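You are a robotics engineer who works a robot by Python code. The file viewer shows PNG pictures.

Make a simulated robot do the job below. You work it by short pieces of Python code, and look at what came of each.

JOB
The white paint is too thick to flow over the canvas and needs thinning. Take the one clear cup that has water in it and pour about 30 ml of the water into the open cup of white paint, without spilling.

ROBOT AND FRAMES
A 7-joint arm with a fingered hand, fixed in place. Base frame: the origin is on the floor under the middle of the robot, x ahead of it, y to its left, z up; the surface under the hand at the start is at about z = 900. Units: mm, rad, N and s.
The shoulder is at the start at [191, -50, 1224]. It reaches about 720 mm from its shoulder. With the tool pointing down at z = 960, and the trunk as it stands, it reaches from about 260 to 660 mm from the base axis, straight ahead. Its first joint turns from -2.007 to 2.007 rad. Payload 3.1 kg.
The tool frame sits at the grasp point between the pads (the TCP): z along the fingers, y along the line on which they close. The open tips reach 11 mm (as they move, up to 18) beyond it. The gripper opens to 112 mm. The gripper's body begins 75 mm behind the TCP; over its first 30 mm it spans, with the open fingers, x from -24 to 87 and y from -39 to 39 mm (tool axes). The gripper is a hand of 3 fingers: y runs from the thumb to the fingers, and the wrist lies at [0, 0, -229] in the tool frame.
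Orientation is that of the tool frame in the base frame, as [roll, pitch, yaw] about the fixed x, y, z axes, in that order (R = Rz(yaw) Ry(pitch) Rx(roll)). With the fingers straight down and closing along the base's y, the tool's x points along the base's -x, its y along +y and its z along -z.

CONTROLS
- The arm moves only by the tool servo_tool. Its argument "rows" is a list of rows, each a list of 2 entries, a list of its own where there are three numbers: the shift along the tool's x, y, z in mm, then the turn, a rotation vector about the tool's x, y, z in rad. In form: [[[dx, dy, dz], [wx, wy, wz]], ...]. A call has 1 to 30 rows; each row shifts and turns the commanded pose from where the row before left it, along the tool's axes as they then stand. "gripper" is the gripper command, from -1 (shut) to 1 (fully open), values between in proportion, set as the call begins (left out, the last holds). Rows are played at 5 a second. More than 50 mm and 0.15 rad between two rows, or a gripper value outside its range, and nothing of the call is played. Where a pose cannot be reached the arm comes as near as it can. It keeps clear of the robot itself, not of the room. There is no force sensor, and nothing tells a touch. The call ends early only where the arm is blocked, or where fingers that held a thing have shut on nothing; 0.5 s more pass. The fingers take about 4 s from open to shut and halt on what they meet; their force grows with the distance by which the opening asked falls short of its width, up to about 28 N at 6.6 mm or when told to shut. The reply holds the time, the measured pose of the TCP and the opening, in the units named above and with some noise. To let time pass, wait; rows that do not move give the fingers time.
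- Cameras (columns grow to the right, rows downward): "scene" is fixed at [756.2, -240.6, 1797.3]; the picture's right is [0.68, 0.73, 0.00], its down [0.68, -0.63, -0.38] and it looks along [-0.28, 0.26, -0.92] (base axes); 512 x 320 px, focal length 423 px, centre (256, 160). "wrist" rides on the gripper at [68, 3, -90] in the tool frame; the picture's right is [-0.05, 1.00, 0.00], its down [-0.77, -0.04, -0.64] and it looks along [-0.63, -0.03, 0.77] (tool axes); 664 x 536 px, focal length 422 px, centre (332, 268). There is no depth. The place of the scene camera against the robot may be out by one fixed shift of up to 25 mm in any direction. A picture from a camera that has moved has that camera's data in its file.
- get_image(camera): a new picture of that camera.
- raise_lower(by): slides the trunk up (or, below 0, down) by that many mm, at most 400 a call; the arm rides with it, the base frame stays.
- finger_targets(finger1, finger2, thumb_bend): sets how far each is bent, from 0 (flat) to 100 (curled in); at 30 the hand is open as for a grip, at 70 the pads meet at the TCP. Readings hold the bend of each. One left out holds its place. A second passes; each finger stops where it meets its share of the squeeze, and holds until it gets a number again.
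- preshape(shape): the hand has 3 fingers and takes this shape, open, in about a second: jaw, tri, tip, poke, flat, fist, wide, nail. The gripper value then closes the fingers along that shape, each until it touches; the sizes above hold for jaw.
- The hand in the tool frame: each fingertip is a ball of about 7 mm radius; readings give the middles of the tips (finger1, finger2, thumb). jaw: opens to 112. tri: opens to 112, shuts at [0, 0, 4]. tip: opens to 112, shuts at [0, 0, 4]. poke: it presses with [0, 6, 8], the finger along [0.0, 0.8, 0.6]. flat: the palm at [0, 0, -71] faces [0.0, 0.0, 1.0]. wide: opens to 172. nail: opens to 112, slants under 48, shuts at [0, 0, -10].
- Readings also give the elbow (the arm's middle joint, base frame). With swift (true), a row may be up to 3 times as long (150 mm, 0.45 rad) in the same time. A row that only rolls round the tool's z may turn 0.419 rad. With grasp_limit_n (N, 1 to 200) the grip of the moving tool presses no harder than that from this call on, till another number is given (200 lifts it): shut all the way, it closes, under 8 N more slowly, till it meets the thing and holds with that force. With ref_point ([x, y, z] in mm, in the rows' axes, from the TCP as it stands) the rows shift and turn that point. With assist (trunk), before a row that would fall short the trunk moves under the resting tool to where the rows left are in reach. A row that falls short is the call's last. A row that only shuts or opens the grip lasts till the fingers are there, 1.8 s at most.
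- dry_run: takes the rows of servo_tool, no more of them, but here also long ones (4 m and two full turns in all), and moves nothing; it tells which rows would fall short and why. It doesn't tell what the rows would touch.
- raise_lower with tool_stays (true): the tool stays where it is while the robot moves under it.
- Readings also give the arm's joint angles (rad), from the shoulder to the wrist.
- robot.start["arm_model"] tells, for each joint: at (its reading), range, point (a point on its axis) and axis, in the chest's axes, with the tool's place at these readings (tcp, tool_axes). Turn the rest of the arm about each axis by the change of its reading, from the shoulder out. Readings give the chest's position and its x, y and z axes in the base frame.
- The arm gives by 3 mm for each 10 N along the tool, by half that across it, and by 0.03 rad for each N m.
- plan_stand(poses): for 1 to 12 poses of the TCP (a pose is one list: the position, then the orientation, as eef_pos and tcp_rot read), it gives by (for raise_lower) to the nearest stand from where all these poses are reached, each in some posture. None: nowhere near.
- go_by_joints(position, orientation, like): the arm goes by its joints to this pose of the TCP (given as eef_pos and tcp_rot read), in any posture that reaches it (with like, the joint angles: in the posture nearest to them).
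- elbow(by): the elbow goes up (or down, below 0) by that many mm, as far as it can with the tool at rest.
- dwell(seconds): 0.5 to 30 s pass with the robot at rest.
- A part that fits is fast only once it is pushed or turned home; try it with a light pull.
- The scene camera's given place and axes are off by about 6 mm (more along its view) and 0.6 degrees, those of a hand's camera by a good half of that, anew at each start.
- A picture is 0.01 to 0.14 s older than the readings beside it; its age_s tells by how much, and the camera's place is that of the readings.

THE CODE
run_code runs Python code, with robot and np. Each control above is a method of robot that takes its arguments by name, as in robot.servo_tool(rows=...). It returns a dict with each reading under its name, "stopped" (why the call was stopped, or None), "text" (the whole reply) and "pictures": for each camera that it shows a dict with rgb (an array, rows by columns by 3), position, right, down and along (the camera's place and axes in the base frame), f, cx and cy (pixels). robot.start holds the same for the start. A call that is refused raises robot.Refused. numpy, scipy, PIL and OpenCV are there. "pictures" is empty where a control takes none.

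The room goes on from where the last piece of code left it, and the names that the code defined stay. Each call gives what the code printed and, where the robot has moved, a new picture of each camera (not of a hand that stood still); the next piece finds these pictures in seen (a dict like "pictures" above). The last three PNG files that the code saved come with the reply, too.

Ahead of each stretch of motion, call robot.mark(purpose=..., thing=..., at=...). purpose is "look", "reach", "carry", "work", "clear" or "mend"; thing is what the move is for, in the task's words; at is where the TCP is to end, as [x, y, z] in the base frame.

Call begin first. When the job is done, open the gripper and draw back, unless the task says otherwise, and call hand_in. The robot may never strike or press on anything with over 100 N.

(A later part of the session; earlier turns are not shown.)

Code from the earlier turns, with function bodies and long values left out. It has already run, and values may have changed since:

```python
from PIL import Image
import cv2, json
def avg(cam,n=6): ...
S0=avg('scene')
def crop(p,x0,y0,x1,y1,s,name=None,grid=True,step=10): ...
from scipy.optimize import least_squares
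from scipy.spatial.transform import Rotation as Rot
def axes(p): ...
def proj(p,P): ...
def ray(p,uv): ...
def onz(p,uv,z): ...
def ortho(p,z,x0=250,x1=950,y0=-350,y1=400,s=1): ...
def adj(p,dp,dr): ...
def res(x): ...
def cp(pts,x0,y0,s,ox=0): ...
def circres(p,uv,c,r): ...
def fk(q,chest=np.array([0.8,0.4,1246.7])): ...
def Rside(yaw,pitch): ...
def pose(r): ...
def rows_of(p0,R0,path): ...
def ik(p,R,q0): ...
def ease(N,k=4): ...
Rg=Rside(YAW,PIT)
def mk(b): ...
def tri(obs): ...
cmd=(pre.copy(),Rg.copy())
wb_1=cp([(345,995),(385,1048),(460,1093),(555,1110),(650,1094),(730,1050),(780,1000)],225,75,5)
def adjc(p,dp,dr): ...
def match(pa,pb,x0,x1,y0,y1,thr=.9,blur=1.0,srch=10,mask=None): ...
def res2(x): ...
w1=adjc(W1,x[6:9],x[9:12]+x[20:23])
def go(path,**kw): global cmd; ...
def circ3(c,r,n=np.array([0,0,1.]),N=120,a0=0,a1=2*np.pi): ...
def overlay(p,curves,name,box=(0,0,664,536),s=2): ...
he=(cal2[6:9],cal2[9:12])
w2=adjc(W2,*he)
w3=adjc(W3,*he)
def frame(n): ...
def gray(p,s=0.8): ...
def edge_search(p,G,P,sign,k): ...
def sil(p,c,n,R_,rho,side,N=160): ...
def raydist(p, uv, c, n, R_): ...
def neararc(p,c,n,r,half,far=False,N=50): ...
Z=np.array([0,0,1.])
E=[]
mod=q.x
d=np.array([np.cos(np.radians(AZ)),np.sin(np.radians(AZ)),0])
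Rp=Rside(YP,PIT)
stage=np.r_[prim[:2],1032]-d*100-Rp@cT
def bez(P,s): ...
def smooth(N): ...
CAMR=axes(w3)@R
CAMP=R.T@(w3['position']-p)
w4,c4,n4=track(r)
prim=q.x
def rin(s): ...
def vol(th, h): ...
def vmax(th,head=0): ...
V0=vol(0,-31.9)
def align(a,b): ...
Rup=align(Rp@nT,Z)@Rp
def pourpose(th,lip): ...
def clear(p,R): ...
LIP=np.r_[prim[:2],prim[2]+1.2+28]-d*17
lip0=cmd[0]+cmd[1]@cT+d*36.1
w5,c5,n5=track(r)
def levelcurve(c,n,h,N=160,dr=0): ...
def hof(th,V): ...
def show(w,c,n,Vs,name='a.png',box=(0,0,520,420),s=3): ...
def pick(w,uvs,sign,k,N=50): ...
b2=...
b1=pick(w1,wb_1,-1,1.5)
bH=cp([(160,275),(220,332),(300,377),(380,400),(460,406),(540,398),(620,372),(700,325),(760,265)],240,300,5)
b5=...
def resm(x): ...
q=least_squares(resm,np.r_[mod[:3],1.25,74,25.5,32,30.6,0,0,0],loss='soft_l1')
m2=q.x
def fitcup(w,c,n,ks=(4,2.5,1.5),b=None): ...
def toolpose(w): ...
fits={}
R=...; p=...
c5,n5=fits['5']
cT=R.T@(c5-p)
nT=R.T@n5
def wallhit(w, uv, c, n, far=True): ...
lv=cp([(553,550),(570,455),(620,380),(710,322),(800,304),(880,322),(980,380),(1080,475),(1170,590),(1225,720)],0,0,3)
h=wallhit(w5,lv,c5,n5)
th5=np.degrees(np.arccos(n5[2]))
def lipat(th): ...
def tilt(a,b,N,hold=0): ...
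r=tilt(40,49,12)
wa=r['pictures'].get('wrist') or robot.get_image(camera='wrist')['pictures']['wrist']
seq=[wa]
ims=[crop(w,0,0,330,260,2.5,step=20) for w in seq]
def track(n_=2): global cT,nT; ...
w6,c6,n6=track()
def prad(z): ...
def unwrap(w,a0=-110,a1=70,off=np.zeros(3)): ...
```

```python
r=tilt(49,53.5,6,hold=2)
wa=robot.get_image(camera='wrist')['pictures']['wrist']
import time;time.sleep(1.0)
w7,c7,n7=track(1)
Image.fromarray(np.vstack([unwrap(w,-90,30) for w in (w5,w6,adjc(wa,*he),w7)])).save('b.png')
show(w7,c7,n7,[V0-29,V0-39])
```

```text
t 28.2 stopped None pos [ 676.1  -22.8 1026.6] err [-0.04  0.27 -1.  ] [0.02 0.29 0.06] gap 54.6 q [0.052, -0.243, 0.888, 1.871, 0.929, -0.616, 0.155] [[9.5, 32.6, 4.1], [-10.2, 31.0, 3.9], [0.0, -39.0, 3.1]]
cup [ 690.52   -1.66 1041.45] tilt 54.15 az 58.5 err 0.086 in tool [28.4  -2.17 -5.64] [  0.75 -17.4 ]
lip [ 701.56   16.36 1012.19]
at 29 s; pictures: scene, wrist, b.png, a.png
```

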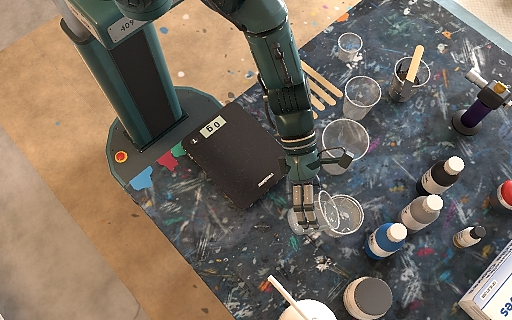

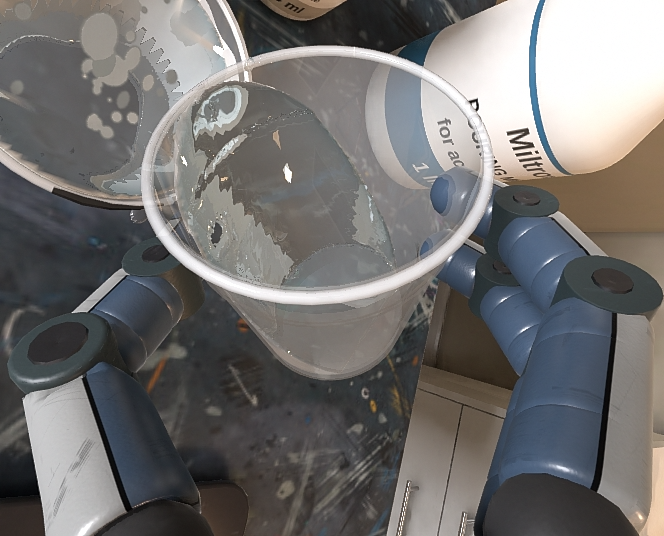

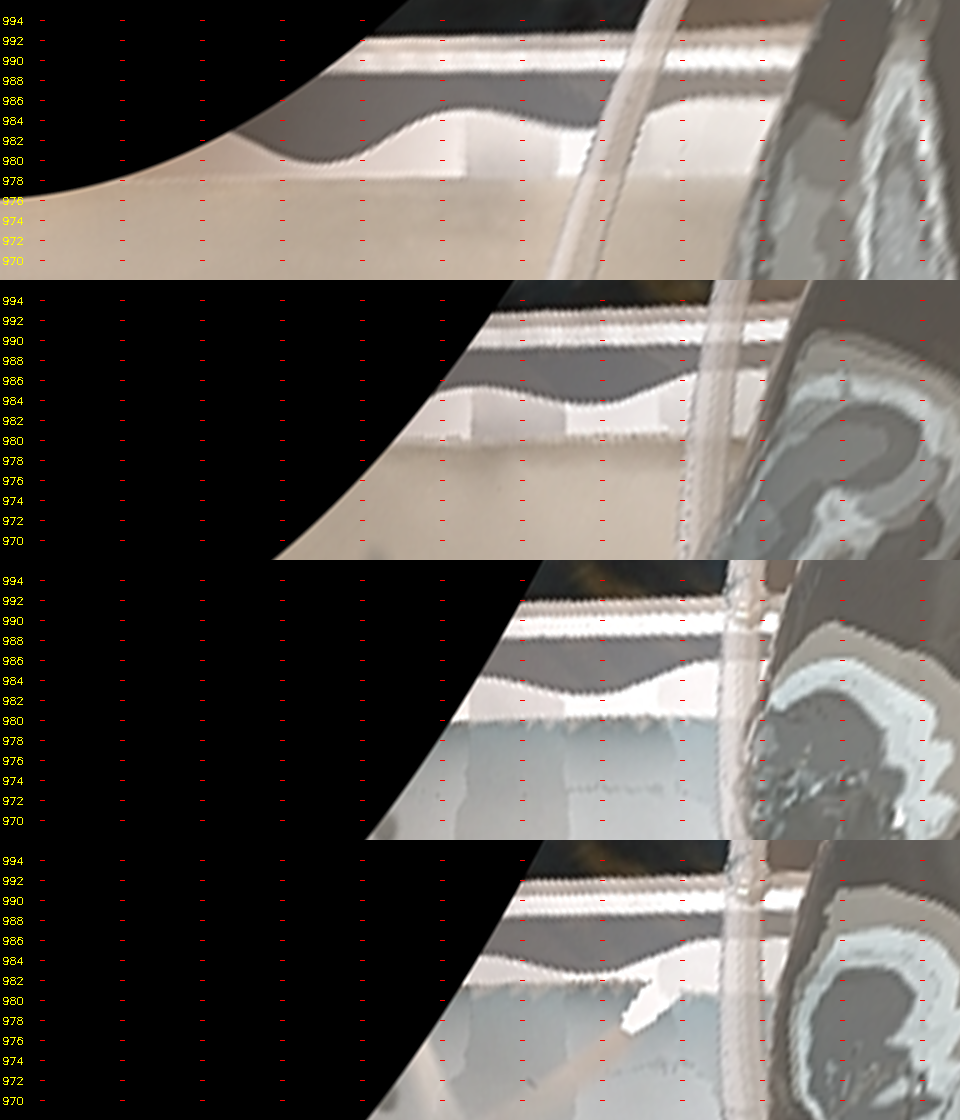

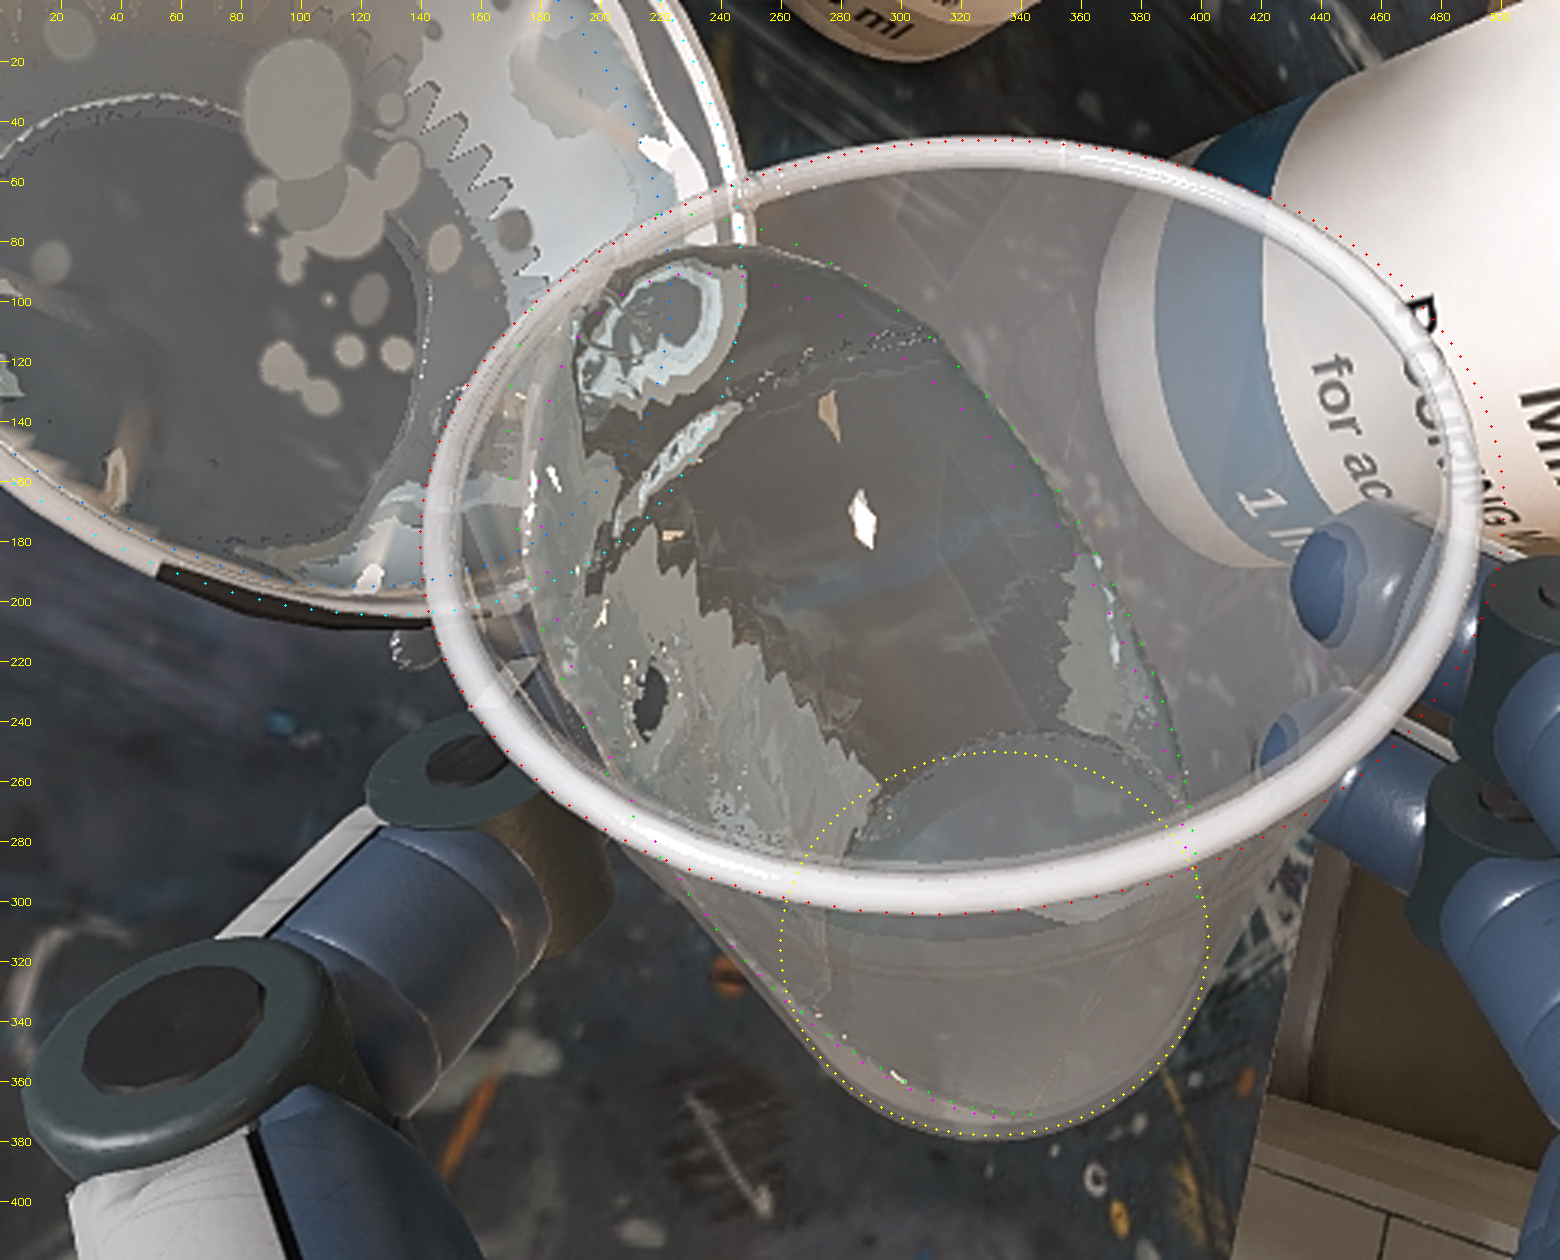

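```python
wa=robot.get_image(camera='wrist')['pictures']['wrist']
L1=lipat(53.5);L2=L1+d*13+Z*5
cl=clear(*pourpose(53.5,L2));print(cl)
if min(cl)<4.5: L2=L2+Z*(4.5-min(cl))*1.2
path=[pourpose(53.5,L1+(L2-L1)*s) for s in smooth(5)]
robot.mark(purpose='work',thing='pour the water into the cup of white paint',at=path[-1][0].round().tolist())
r=go(path)
sc=robot.get_image(camera='scene')['pictures']['scene']
w8,c8,n8=track(1)
print(L2,clear(*pourpose(53.5,L2)),onz(w7,(138,215),900))
Image.fromarray(np.hstack([np.vstack([unwrap(w,-100,0) for w in (w5,w7,adjc(wa,*he),w8)]),crop(sc,280,150,380,290,8)])).save('b.png')
show(w8,c8,n8,[V0-29,V0-39])
```

```text
(np.float64(7.387273697245775), np.float64(8.649068308988406))
t 33.2 stopped None pos [ 683.5  -13.  1031.5] err [ 0.87 -1.19 -1.08] [ 0.02  0.29 -0.05] gap 54.6 q [0.016, -0.22, 0.888, 1.833, 0.99, -0.597, 0.096] [[9.5, 32.6, 4.1], [-10.2, 31.0, 3.9], [0.0, -39.0, 3.1]]
cup [ 696.62    9.4  1046.25] tilt 54.11 az 58.5 err 0.105 in tool [28.46 -2.07 -5.7 ] [  0.83 -17.44]
[ 707.64   28.05 1017.25] (np.float64(7.263682839968436), np.float64(8.582026177523185)) [[681.87  -7.09 900.  ]]
lip [ 707.68   27.43 1017.  ]
at 33 s; pictures: scene, wrist, b.png, a.png
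```

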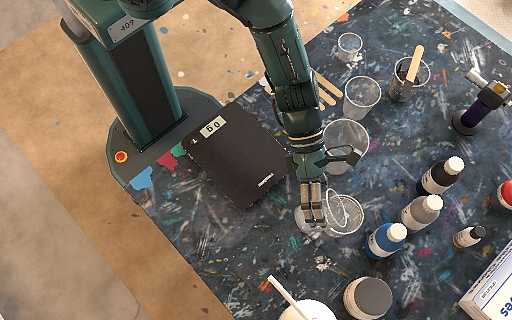

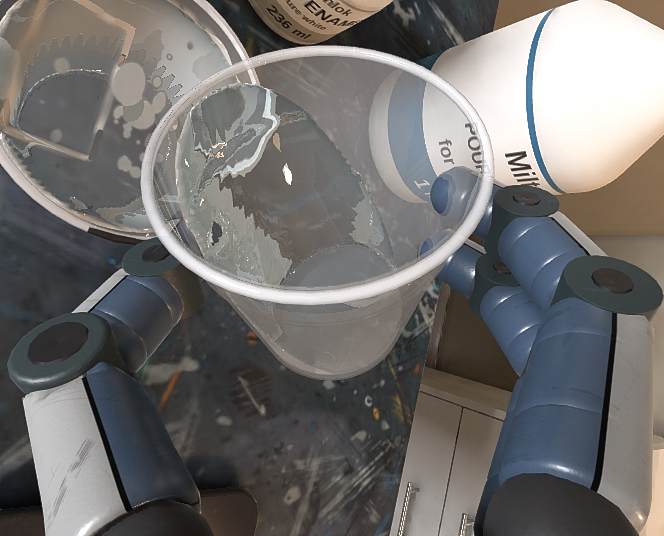

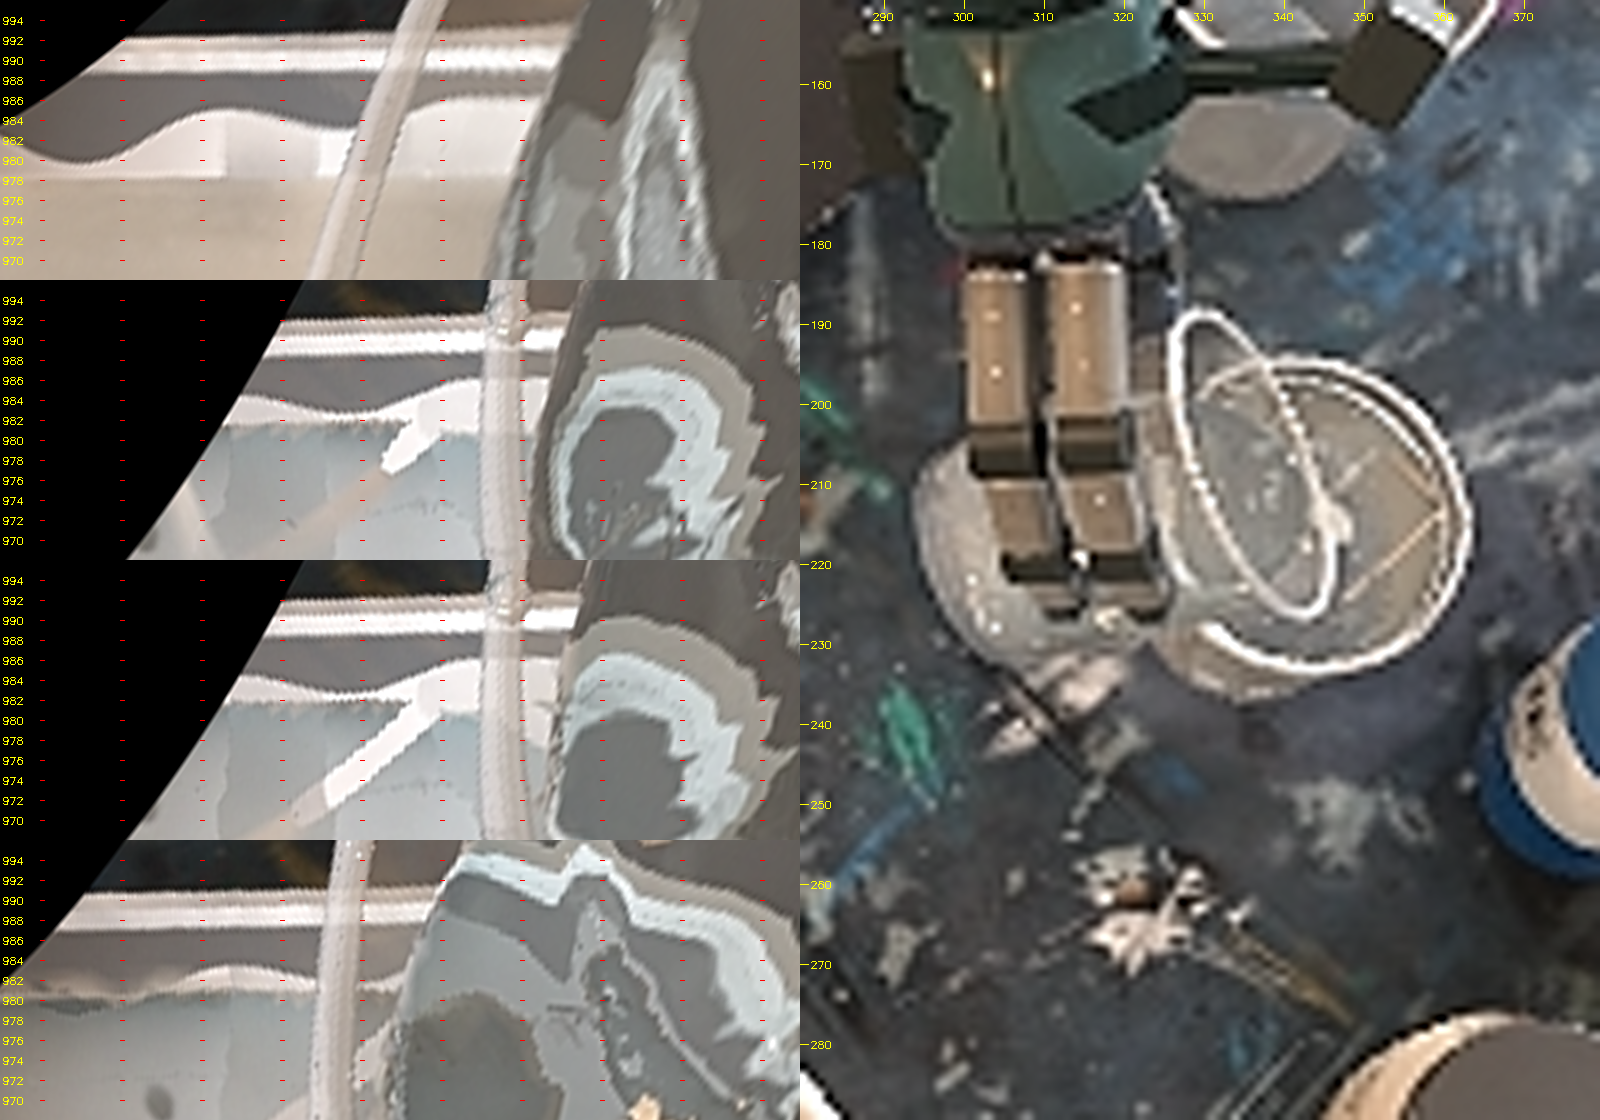

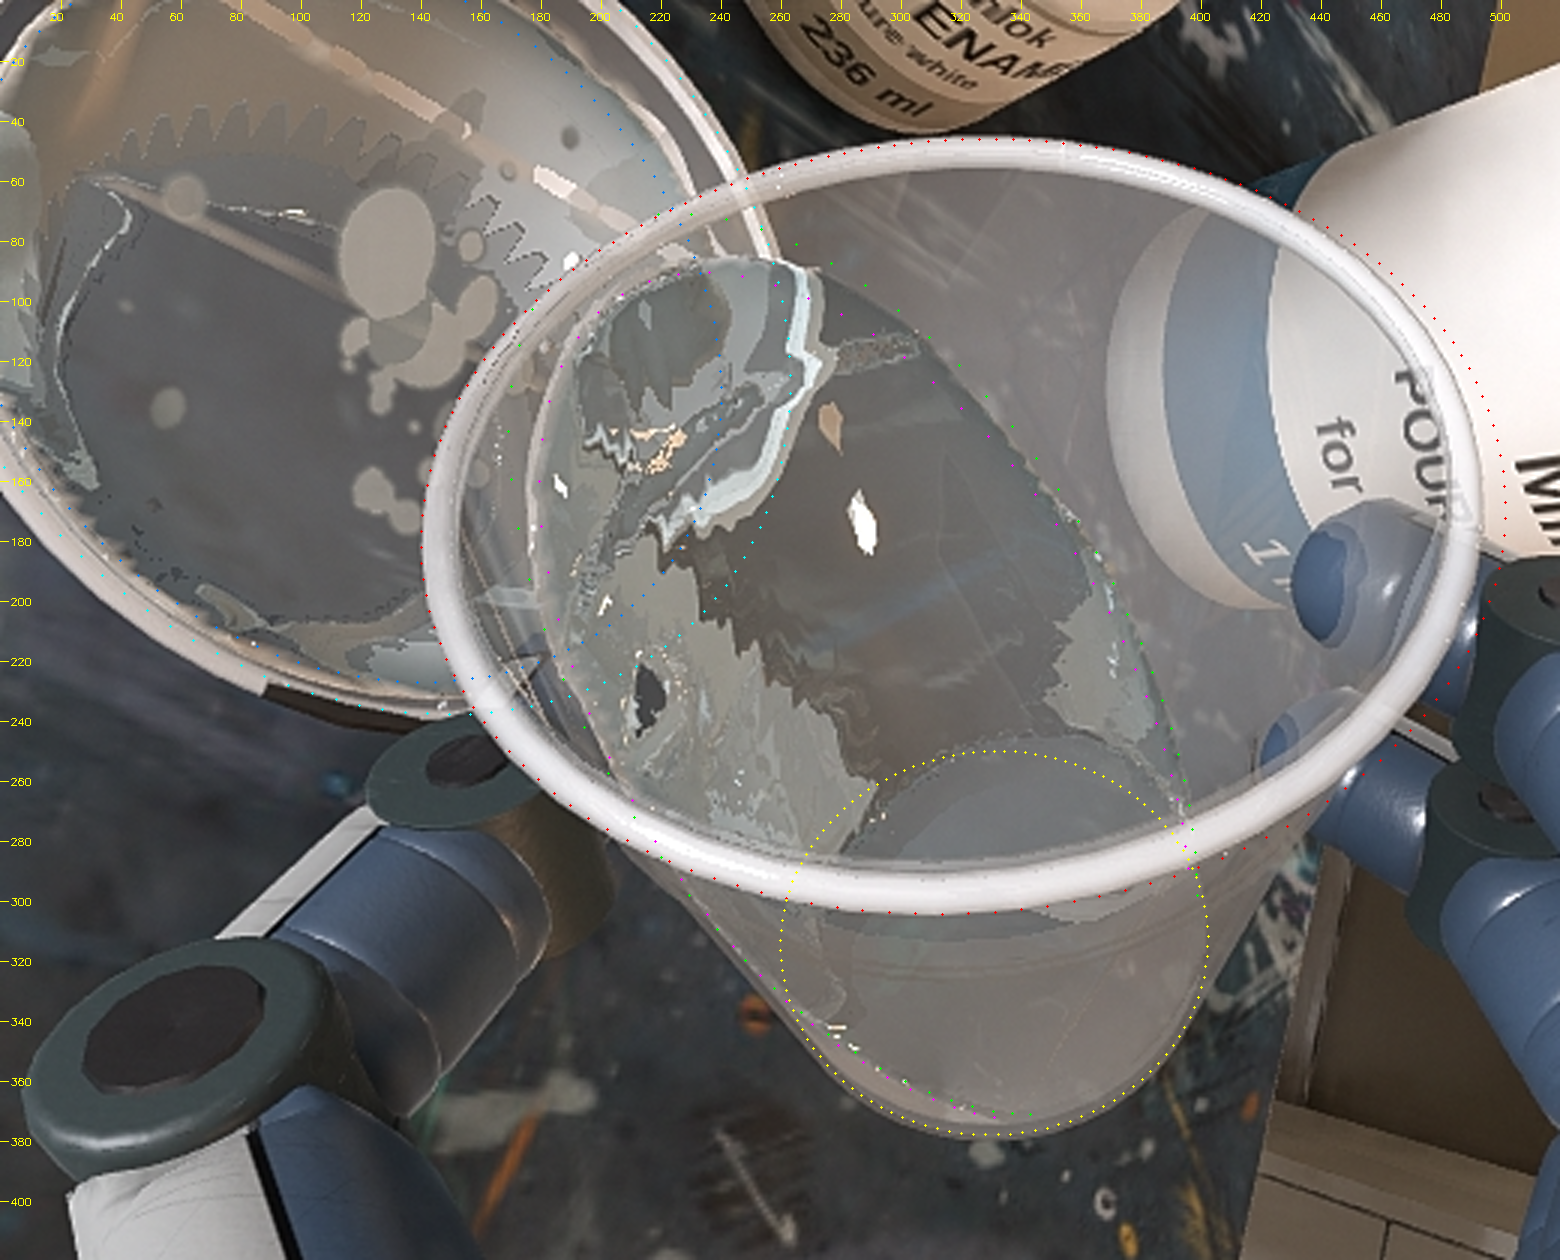

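```python
path=[];cls=[]
for s in smooth(16):
    th=53.5*(1-s);lip=bez([L2,L2+Z*14-d*8,lip0+Z*8+d*25,lip0],s)
    p,R=pourpose(th,lip);R=Rot.from_rotvec(Rot.from_matrix(Rp@Rup.T).as_rotvec()*s).as_matrix()@R
    p=p+(stage-pourpose(0,lip0)[0])*s
    path.append((p,R));cls.append(min(clear(p,R)))
print(np.array(cls));assert min(cls)>5
robot.mark(purpose='work',thing='right the water cup to end the pour',at=stage.round().tolist())
r=go(path)
time.sleep(1.0)
w9,c9,n9=track(4)
Image.fromarray(np.vstack([unwrap(w,-60,130) for w in (w4,w9)])).save('b.png')
show(w9,c9,n9,[V0-20,V0-30])
```

```text
[ 7.46  7.98  8.75  9.74 10.88 12.17 13.66 15.36 17.29 19.38 21.55 23.66 25.54 27.05 28.05 28.41]
t 37.0 stopped None pos [ 657.6  -59.5 1002.1] err [ 0.41 -1.07 -1.26] [0.02 0.29 0.13] gap 54.6 q [0.616, -0.627, 1.211, 1.939, -0.075, -1.279, 1.571] [[9.5, 32.6, 4.1], [-10.2, 31.0, 3.9], [0.0, -37.9, 2.7]]
cup [ 659.88  -56.7  1032.33] tilt 0.6 az -94.4 err 0.098 in tool [28.39 -2.41 -5.54] [  0.66 -17.16]
lip [ 657.08  -92.69 1031.96]
at 37 s; pictures: scene, wrist, b.png, a.png
```

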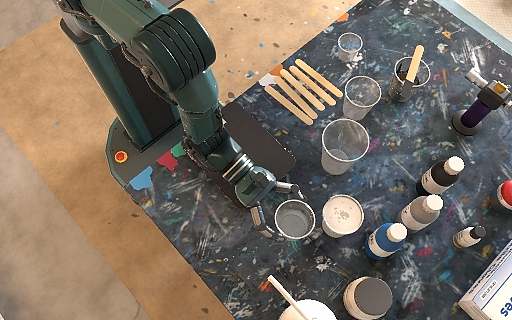

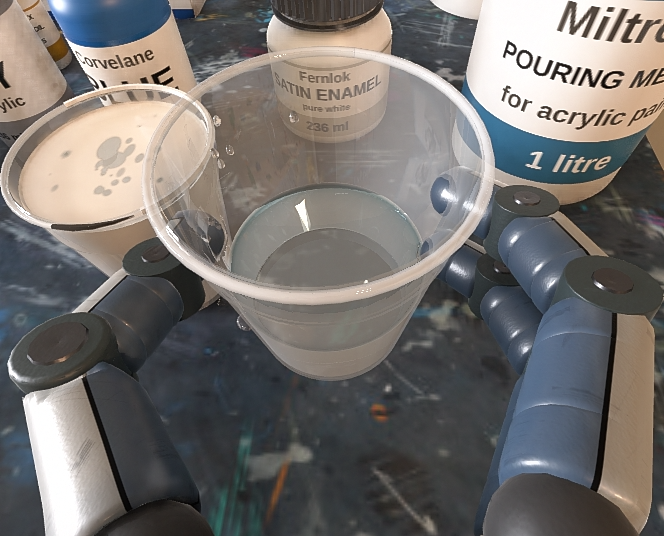

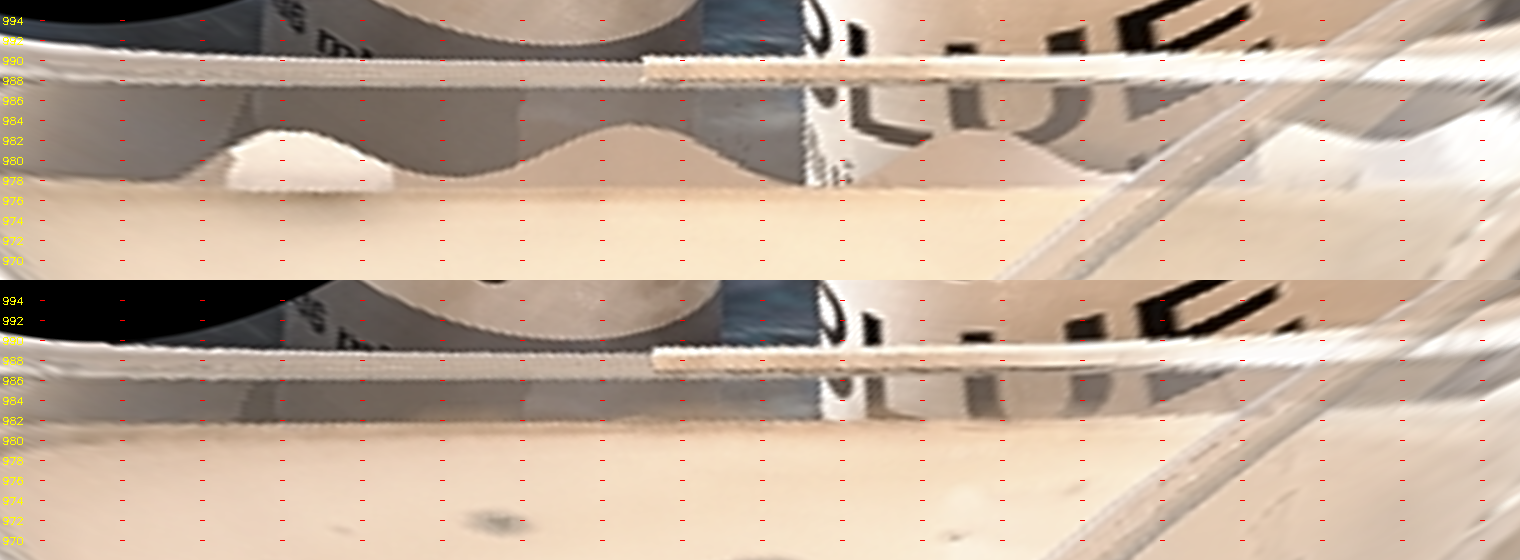

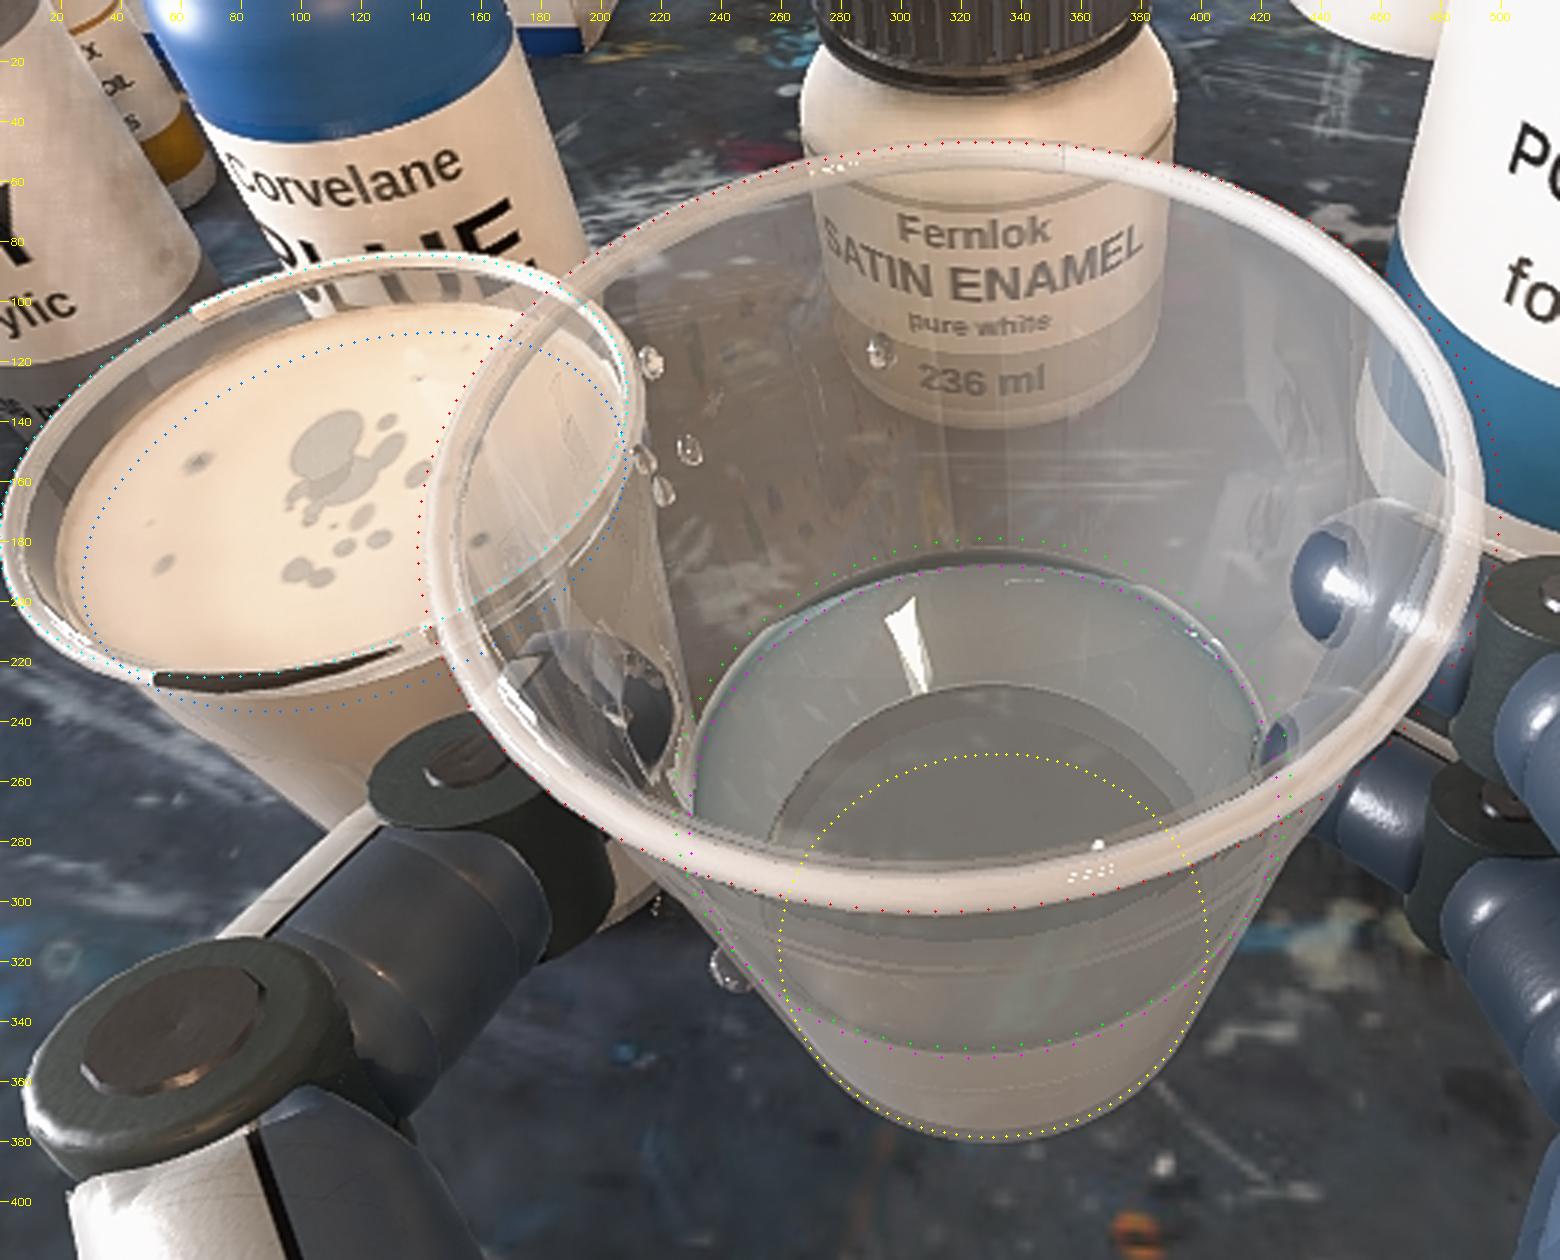

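```python
def upright(w,c,n,h0):
    G=gray(w);cc=c+n*h0;r_=rin(-h0)
    ef=edge_search(w,G,neararc(w,cc,Z,r_,.6,True),1,4);en=edge_search(w,G,neararc(w,cc,Z,r_,.6),1,3)
    hf=np.nanmedian(wallhit(w,ef,c,n));hn=np.nanmedian(wallhit(w,en,c,n,False));return hf,hn,vol(0,hf),vol(0,hn)
print(np.array(upright(w4,*fits['4'],-32)),np.array(upright(w9,c9,n9,-40.5)))
def paintgap(w):
    u=unwrap(w,-60,130).astype(float)[:,410:500,1].mean(1);g=np.gradient(cv2.GaussianBlur(u[:,None],(0,0),2)[:,0])
    a=70+g[70:115].argmin();b=a+10+g[a+10:220].argmax();return (b-a)/10
g4,g9=paintgap(w4),paintgap(w9);print(g4,g9,(g4-g9)*np.pi*36.1**2/1000)
S9=avg('scene',6)
Image.fromarray(np.hstack([crop(S0,290,180,380,260,9),crop(S9,290,180,380,260,9)])).save('a.png')
Image.fromarray(np.hstack([crop(w4,180,260,300,360,6),crop(w9,180,260,300,360,6)])).save('b.png')
print(onz(w9,[(245,322),(220,300)],900))
```

```text
[-32.08 -30.86  96.08  99.61] [-40.49 -40.7   72.32  71.83]
8.9 4.3 18.833112825589872
[[680.5   -8.08 900.  ]
 [692.51   7.61 900.  ]]
at 37 s; pictures: a.png, b.png
```

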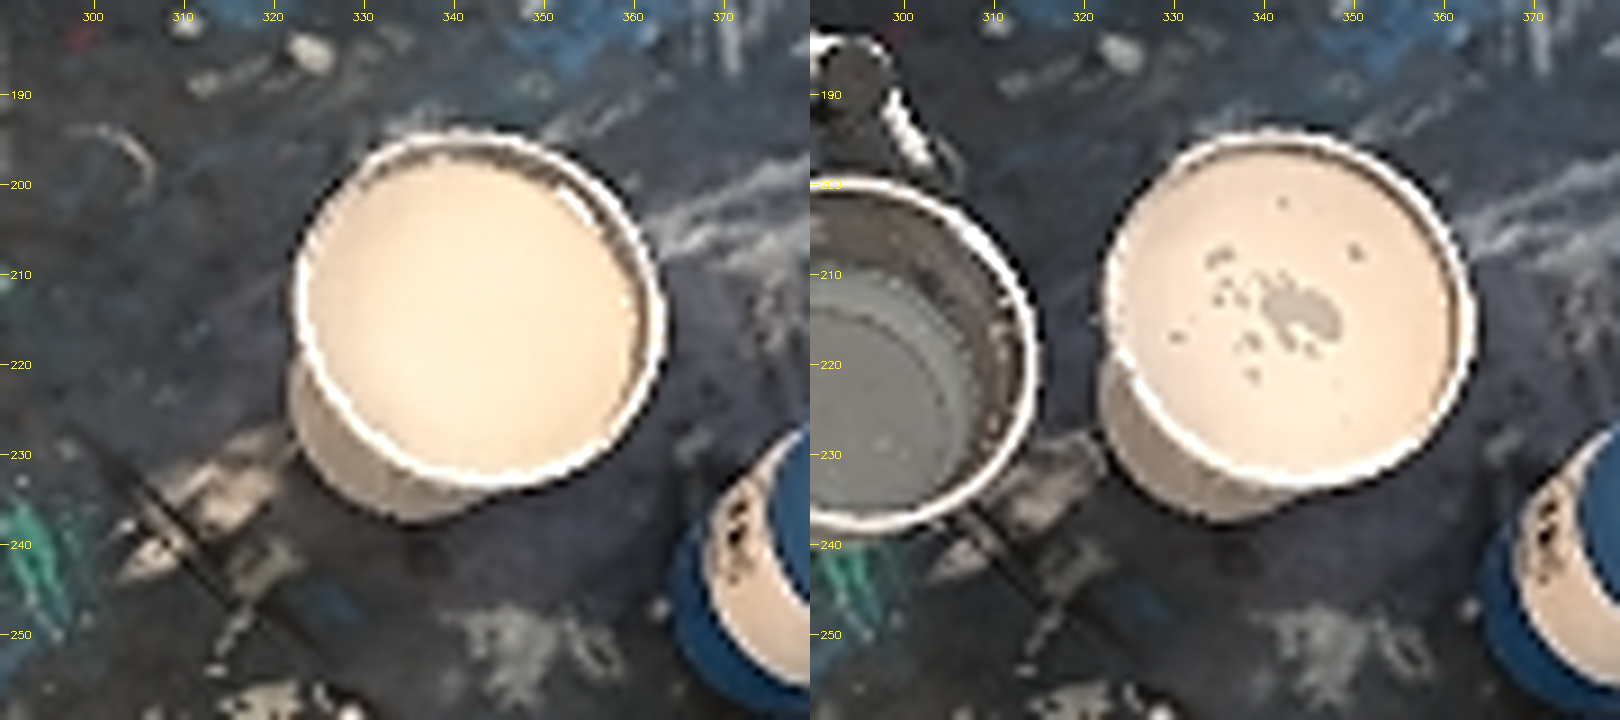

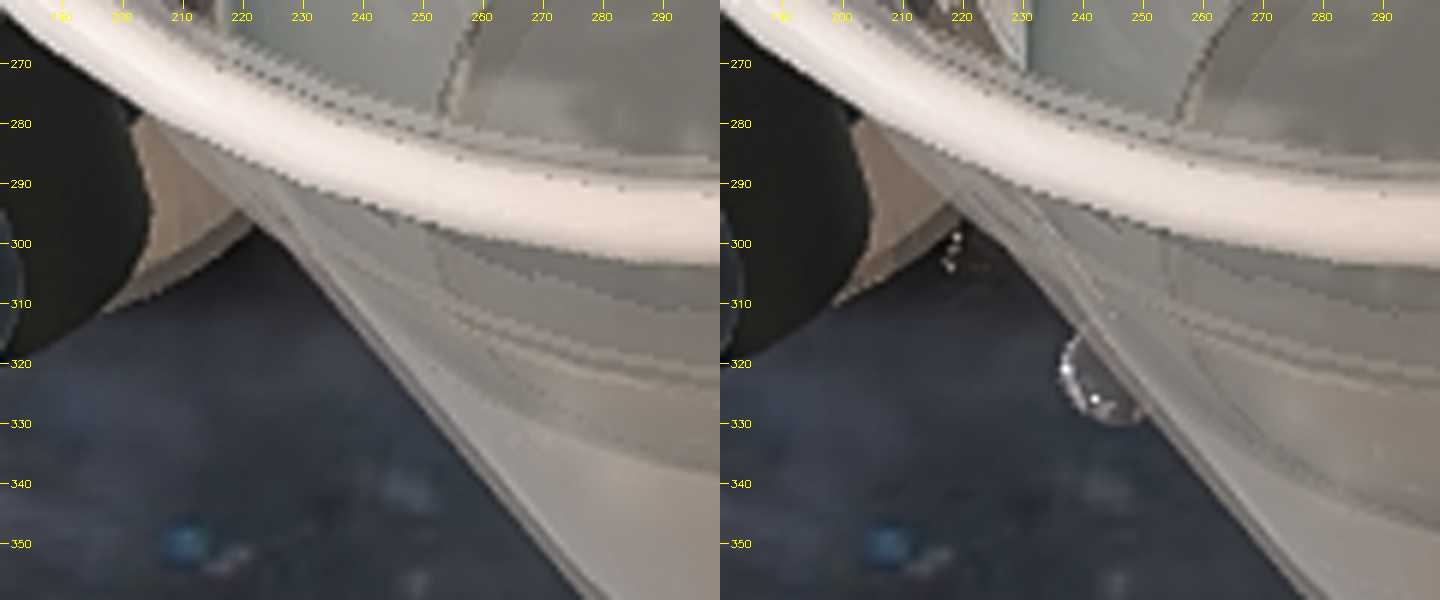

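```python
TH=55.9
def pp(s):
    th=TH*(1-s);s2=np.clip((s-0.06)/0.94,0,1);lip=bez([L2,L2+Z*14-d*5,lip0+Z*8+d*25,lip0],s2)
    p,R=pourpose(th,lip);R=Rot.from_rotvec(Rot.from_matrix(Rp@Rup.T).as_rotvec()*s).as_matrix()@R
    return p+(stage-pourpose(0,lip0)[0])*s,R
pin=[pp(1-s) for s in smooth(24)];pin+=[pin[-1]]*5
pout=[pp(s) for s in smooth(16)]
cls=[min(clear(*x)) for x in pin];print(np.array(cls));assert min(cls)>4.5
robot.mark(purpose='work',thing='pour the water into the cup of white paint',at=pin[-1][0].round().tolist())
r=go(pin)
wa=robot.get_image(camera='wrist')['pictures']['wrist']
robot.mark(purpose='work',thing='right the water cup to end the pour',at=stage.round().tolist())
r=go(pout)
time.sleep(1.0)
w10,c10,n10=track(4)
print(np.array(upright(w10,c10,n10,-42.8)),paintgap(w10))
Image.fromarray(wa['rgb']).save('c.png')
Image.fromarray(np.vstack([unwrap(w,-60,130) for w in (w4,w9,w10)])).save('b.png')
show(w10,c10,n10,[V0-24,V0-36])
```

```text
[28.23 27.73 26.94 25.9  24.64 23.2  21.65 20.06 18.46 16.93 15.47 13.84 12.41 11.22 10.28  9.58  9.02  8.59  8.13  7.46  7.66  8.29  8.68  8.82
  8.82  8.82  8.82  8.82  8.82]
t 42.9 stopped None pos [ 683.1  -10.8 1034.6] err [ 0.12  0.54 -0.17] [-0.05  0.05  0.08] gap 54.6 q [-0.023, -0.182, 0.883, 1.826, 1.04, -0.602, 0.017] [[9.5, 32.6, 4.1], [-10.2, 31.0, 3.9], [0.0, -37.9, 2.7]]
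t 46.6 stopped None pos [ 658.2  -59.  1002.7] err [ 1.01 -0.57 -0.66] [0.22 0.31 0.1 ] gap 54.6 q [0.653, -0.675, 1.21, 1.927, -0.068, -1.267, 1.576] [[9.5, 32.6, 4.1], [-10.2, 31.0, 3.9], [0.0, -37.9, 2.7]]
cup [ 661.7   -56.33 1030.62] tilt 0.06 az -106.4 err 0.082 in tool [28.03 -3.07 -4.94] [ -0.09 -16.94]
[-43.11 -48.77  65.49  51.01] 3.0
lip [ 651.49  -90.95 1030.58]
at 48 s; pictures: scene, wrist, c.png, b.png, a.png
```

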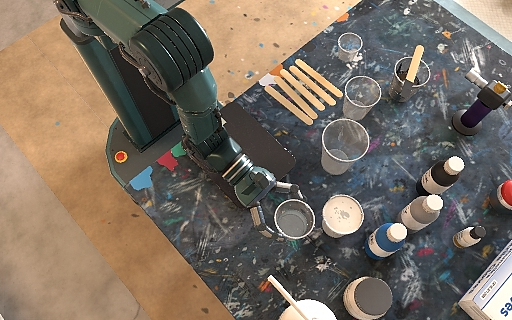

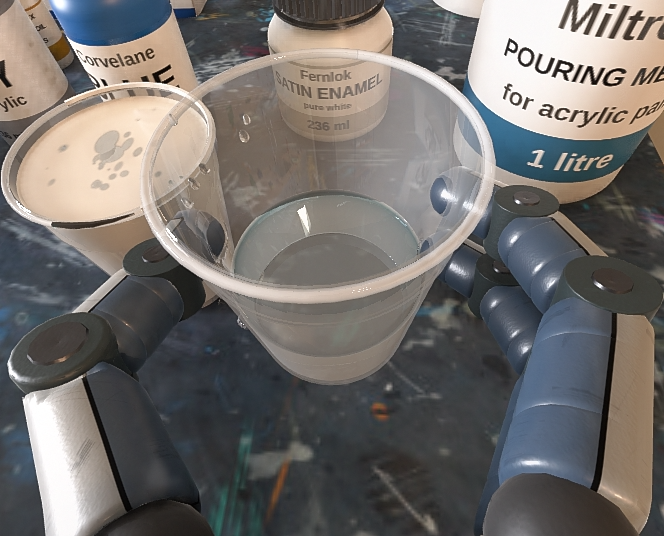

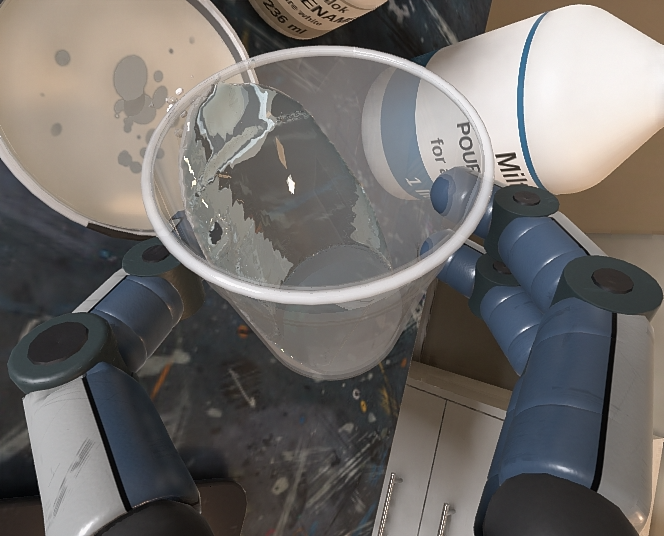

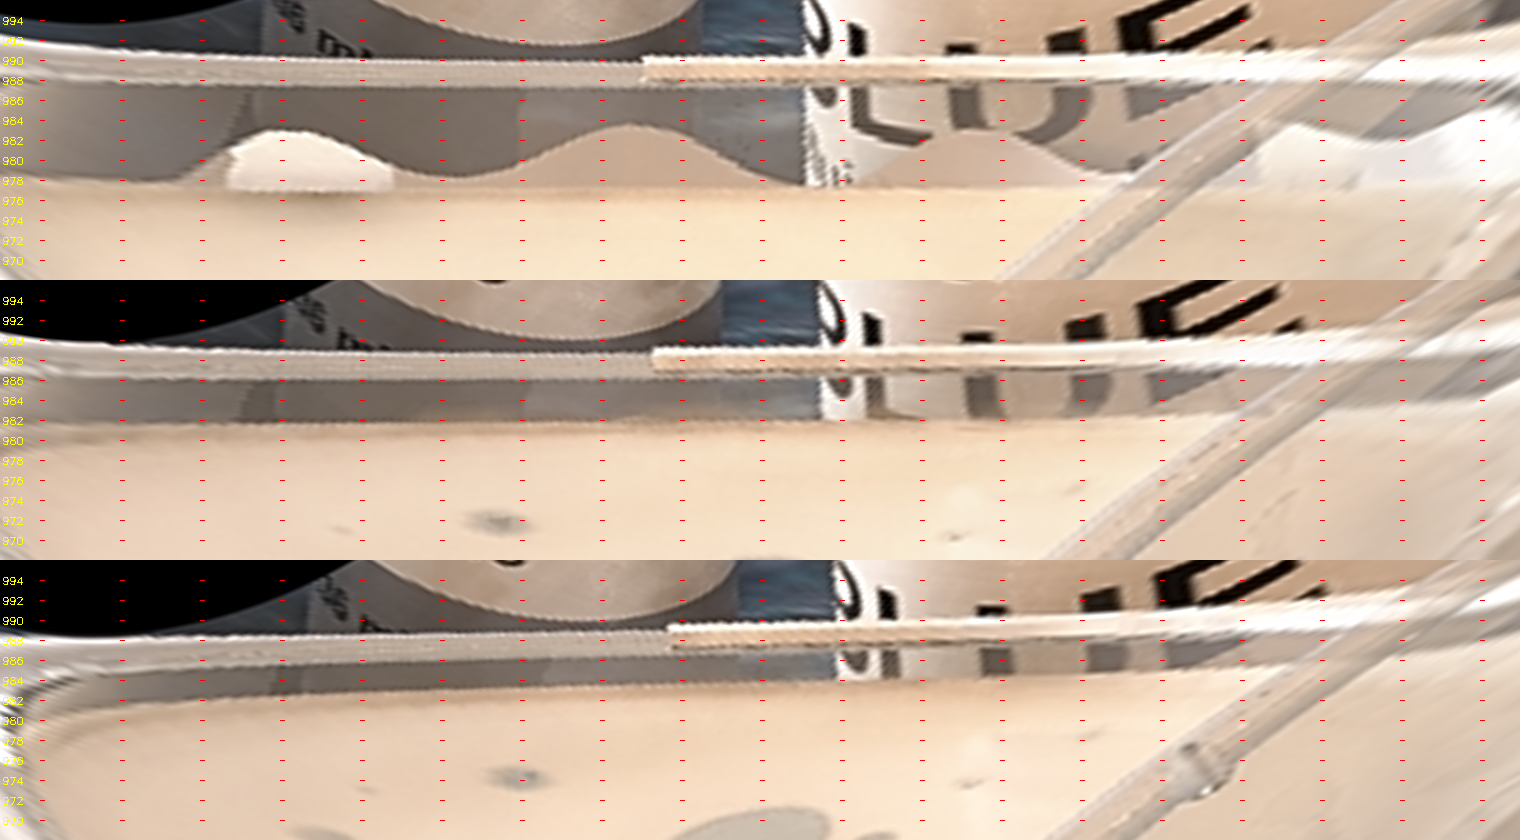

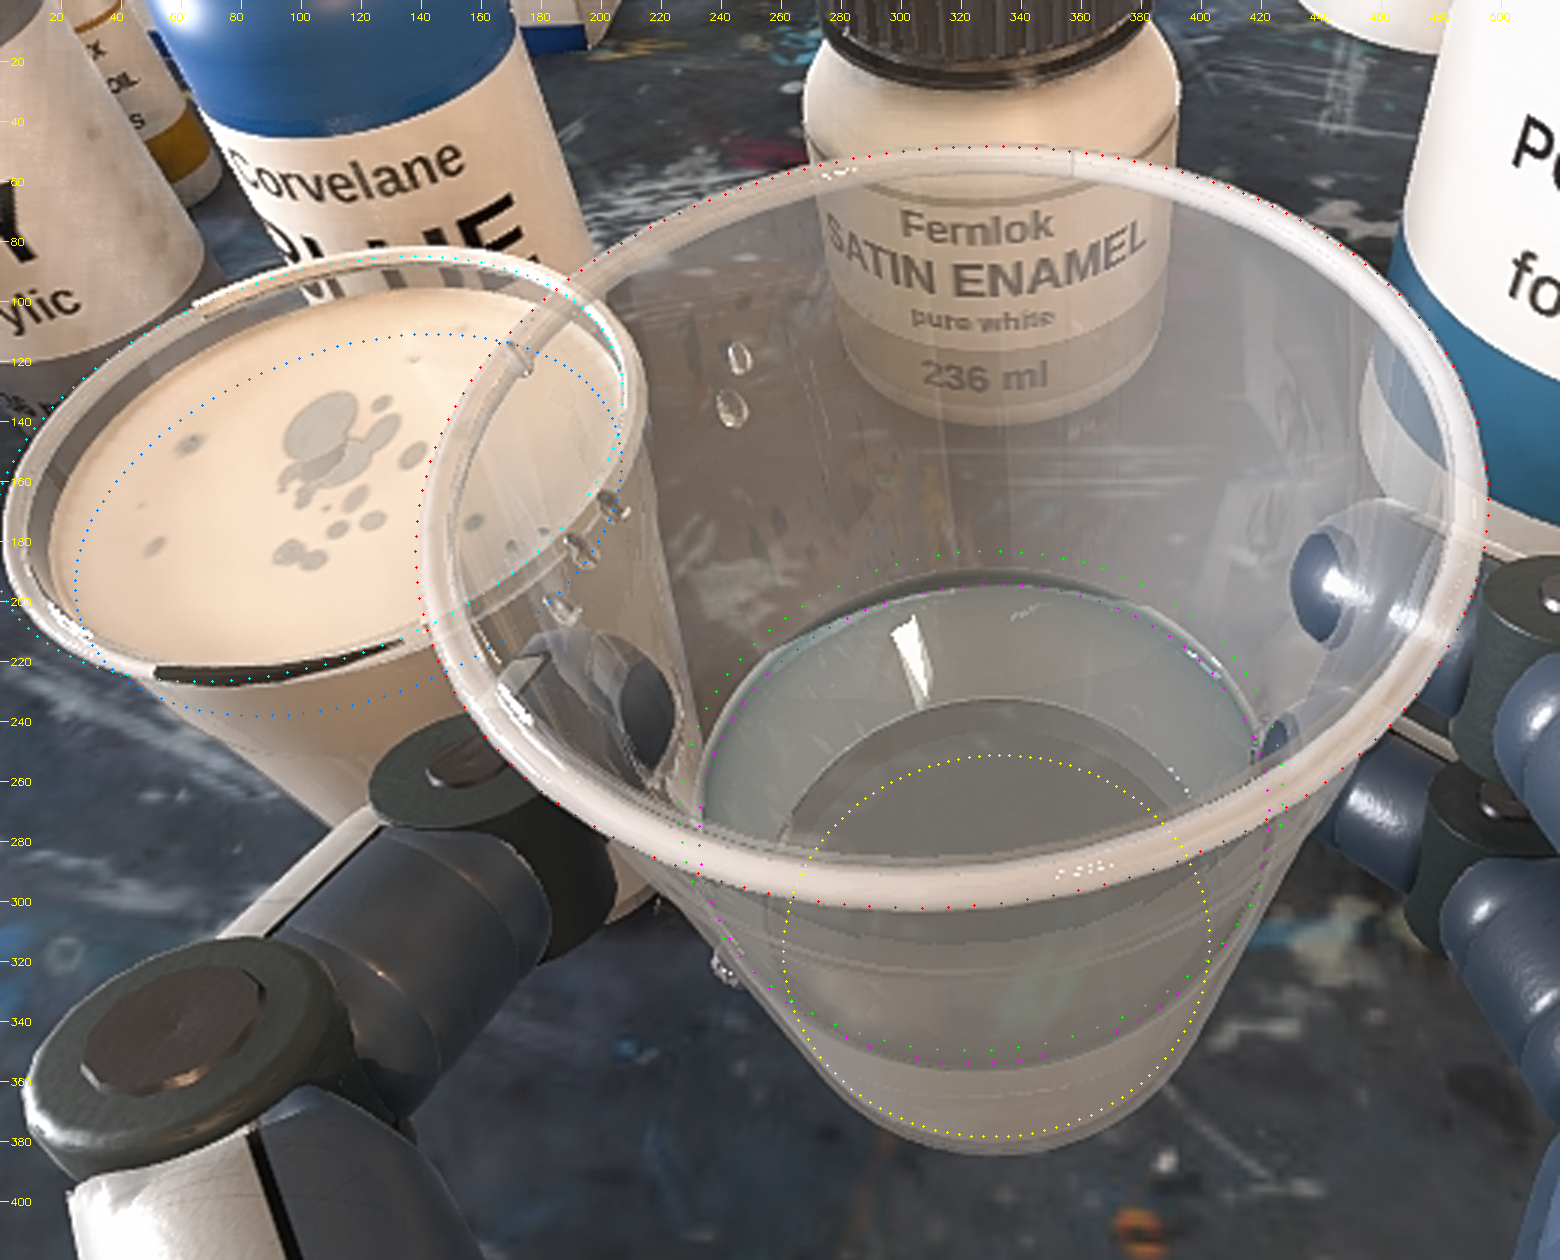

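```python
p,R=toolpose(w10);c,n,e=fitcup(w10,c10,n10,b=pick(w10,b5+[1,4],-1,2));cT=R.T@(c-p);nT=R.T@n
print(cT,np.degrees(nT[1:]),np.array(upright(w10,c,n,-42.8)))
Rd=align(Rg@nT,Z)@Rg
dn=np.array([592.5,-211,973.0])-Rd@cT;print(dn,np.degrees(Rot.from_matrix(Rd@Rg.T).as_rotvec()))
from scipy.spatial.transform import Slerp
sl=Slerp([0,1],Rot.from_matrix([cmd[1],Rd]))
ctrl=[cmd[0],dn+[10,25,62],dn+[0,0,50],dn]
path=[]
for s in smooth(22):
    p=bez(ctrl,s);f=np.clip((p[1]-ctrl[0][1])/(dn[1]-ctrl[0][1]),0,1);path.append((p,sl(f).as_matrix()))
robot.mark(purpose='carry',thing='the clear cup with water',at=dn.round().tolist())
r=go(path)
w11=adjc(avg('wrist',2),*he);p,R=toolpose(w11);c,n,e=fitcup(w11,p+R@cT,R@nT,b=pick(w11,b5+[1,3],-1,2));print(c,np.degrees(n[:2]),R.T@(c-p))
```

```text
[28.6  -3.28 -5.95] [ -0.47 -16.16] [-42.65 -43.49  66.7   64.53]
[ 589.24 -213.05  943.85] [ 0.23 -0.74 -0.  ]
t 52.5 stopped None pos [ 588.4 -213.8  942.8] err [-0.84 -0.75 -1.05] [ 0.01  0.28 -0.13] gap 54.6 q [0.757, -0.564, 1.459, 1.892, 0.148, -1.487, 1.609] [[9.5, 32.6, 4.1], [-11.1, 30.2, 3.8], [0.0, -37.9, 2.7]]
[ 590.34 -211.51  974.23] [0.05 0.19] [28.87 -3.24 -6.26]
at 53 s; pictures: scene, wrist
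```

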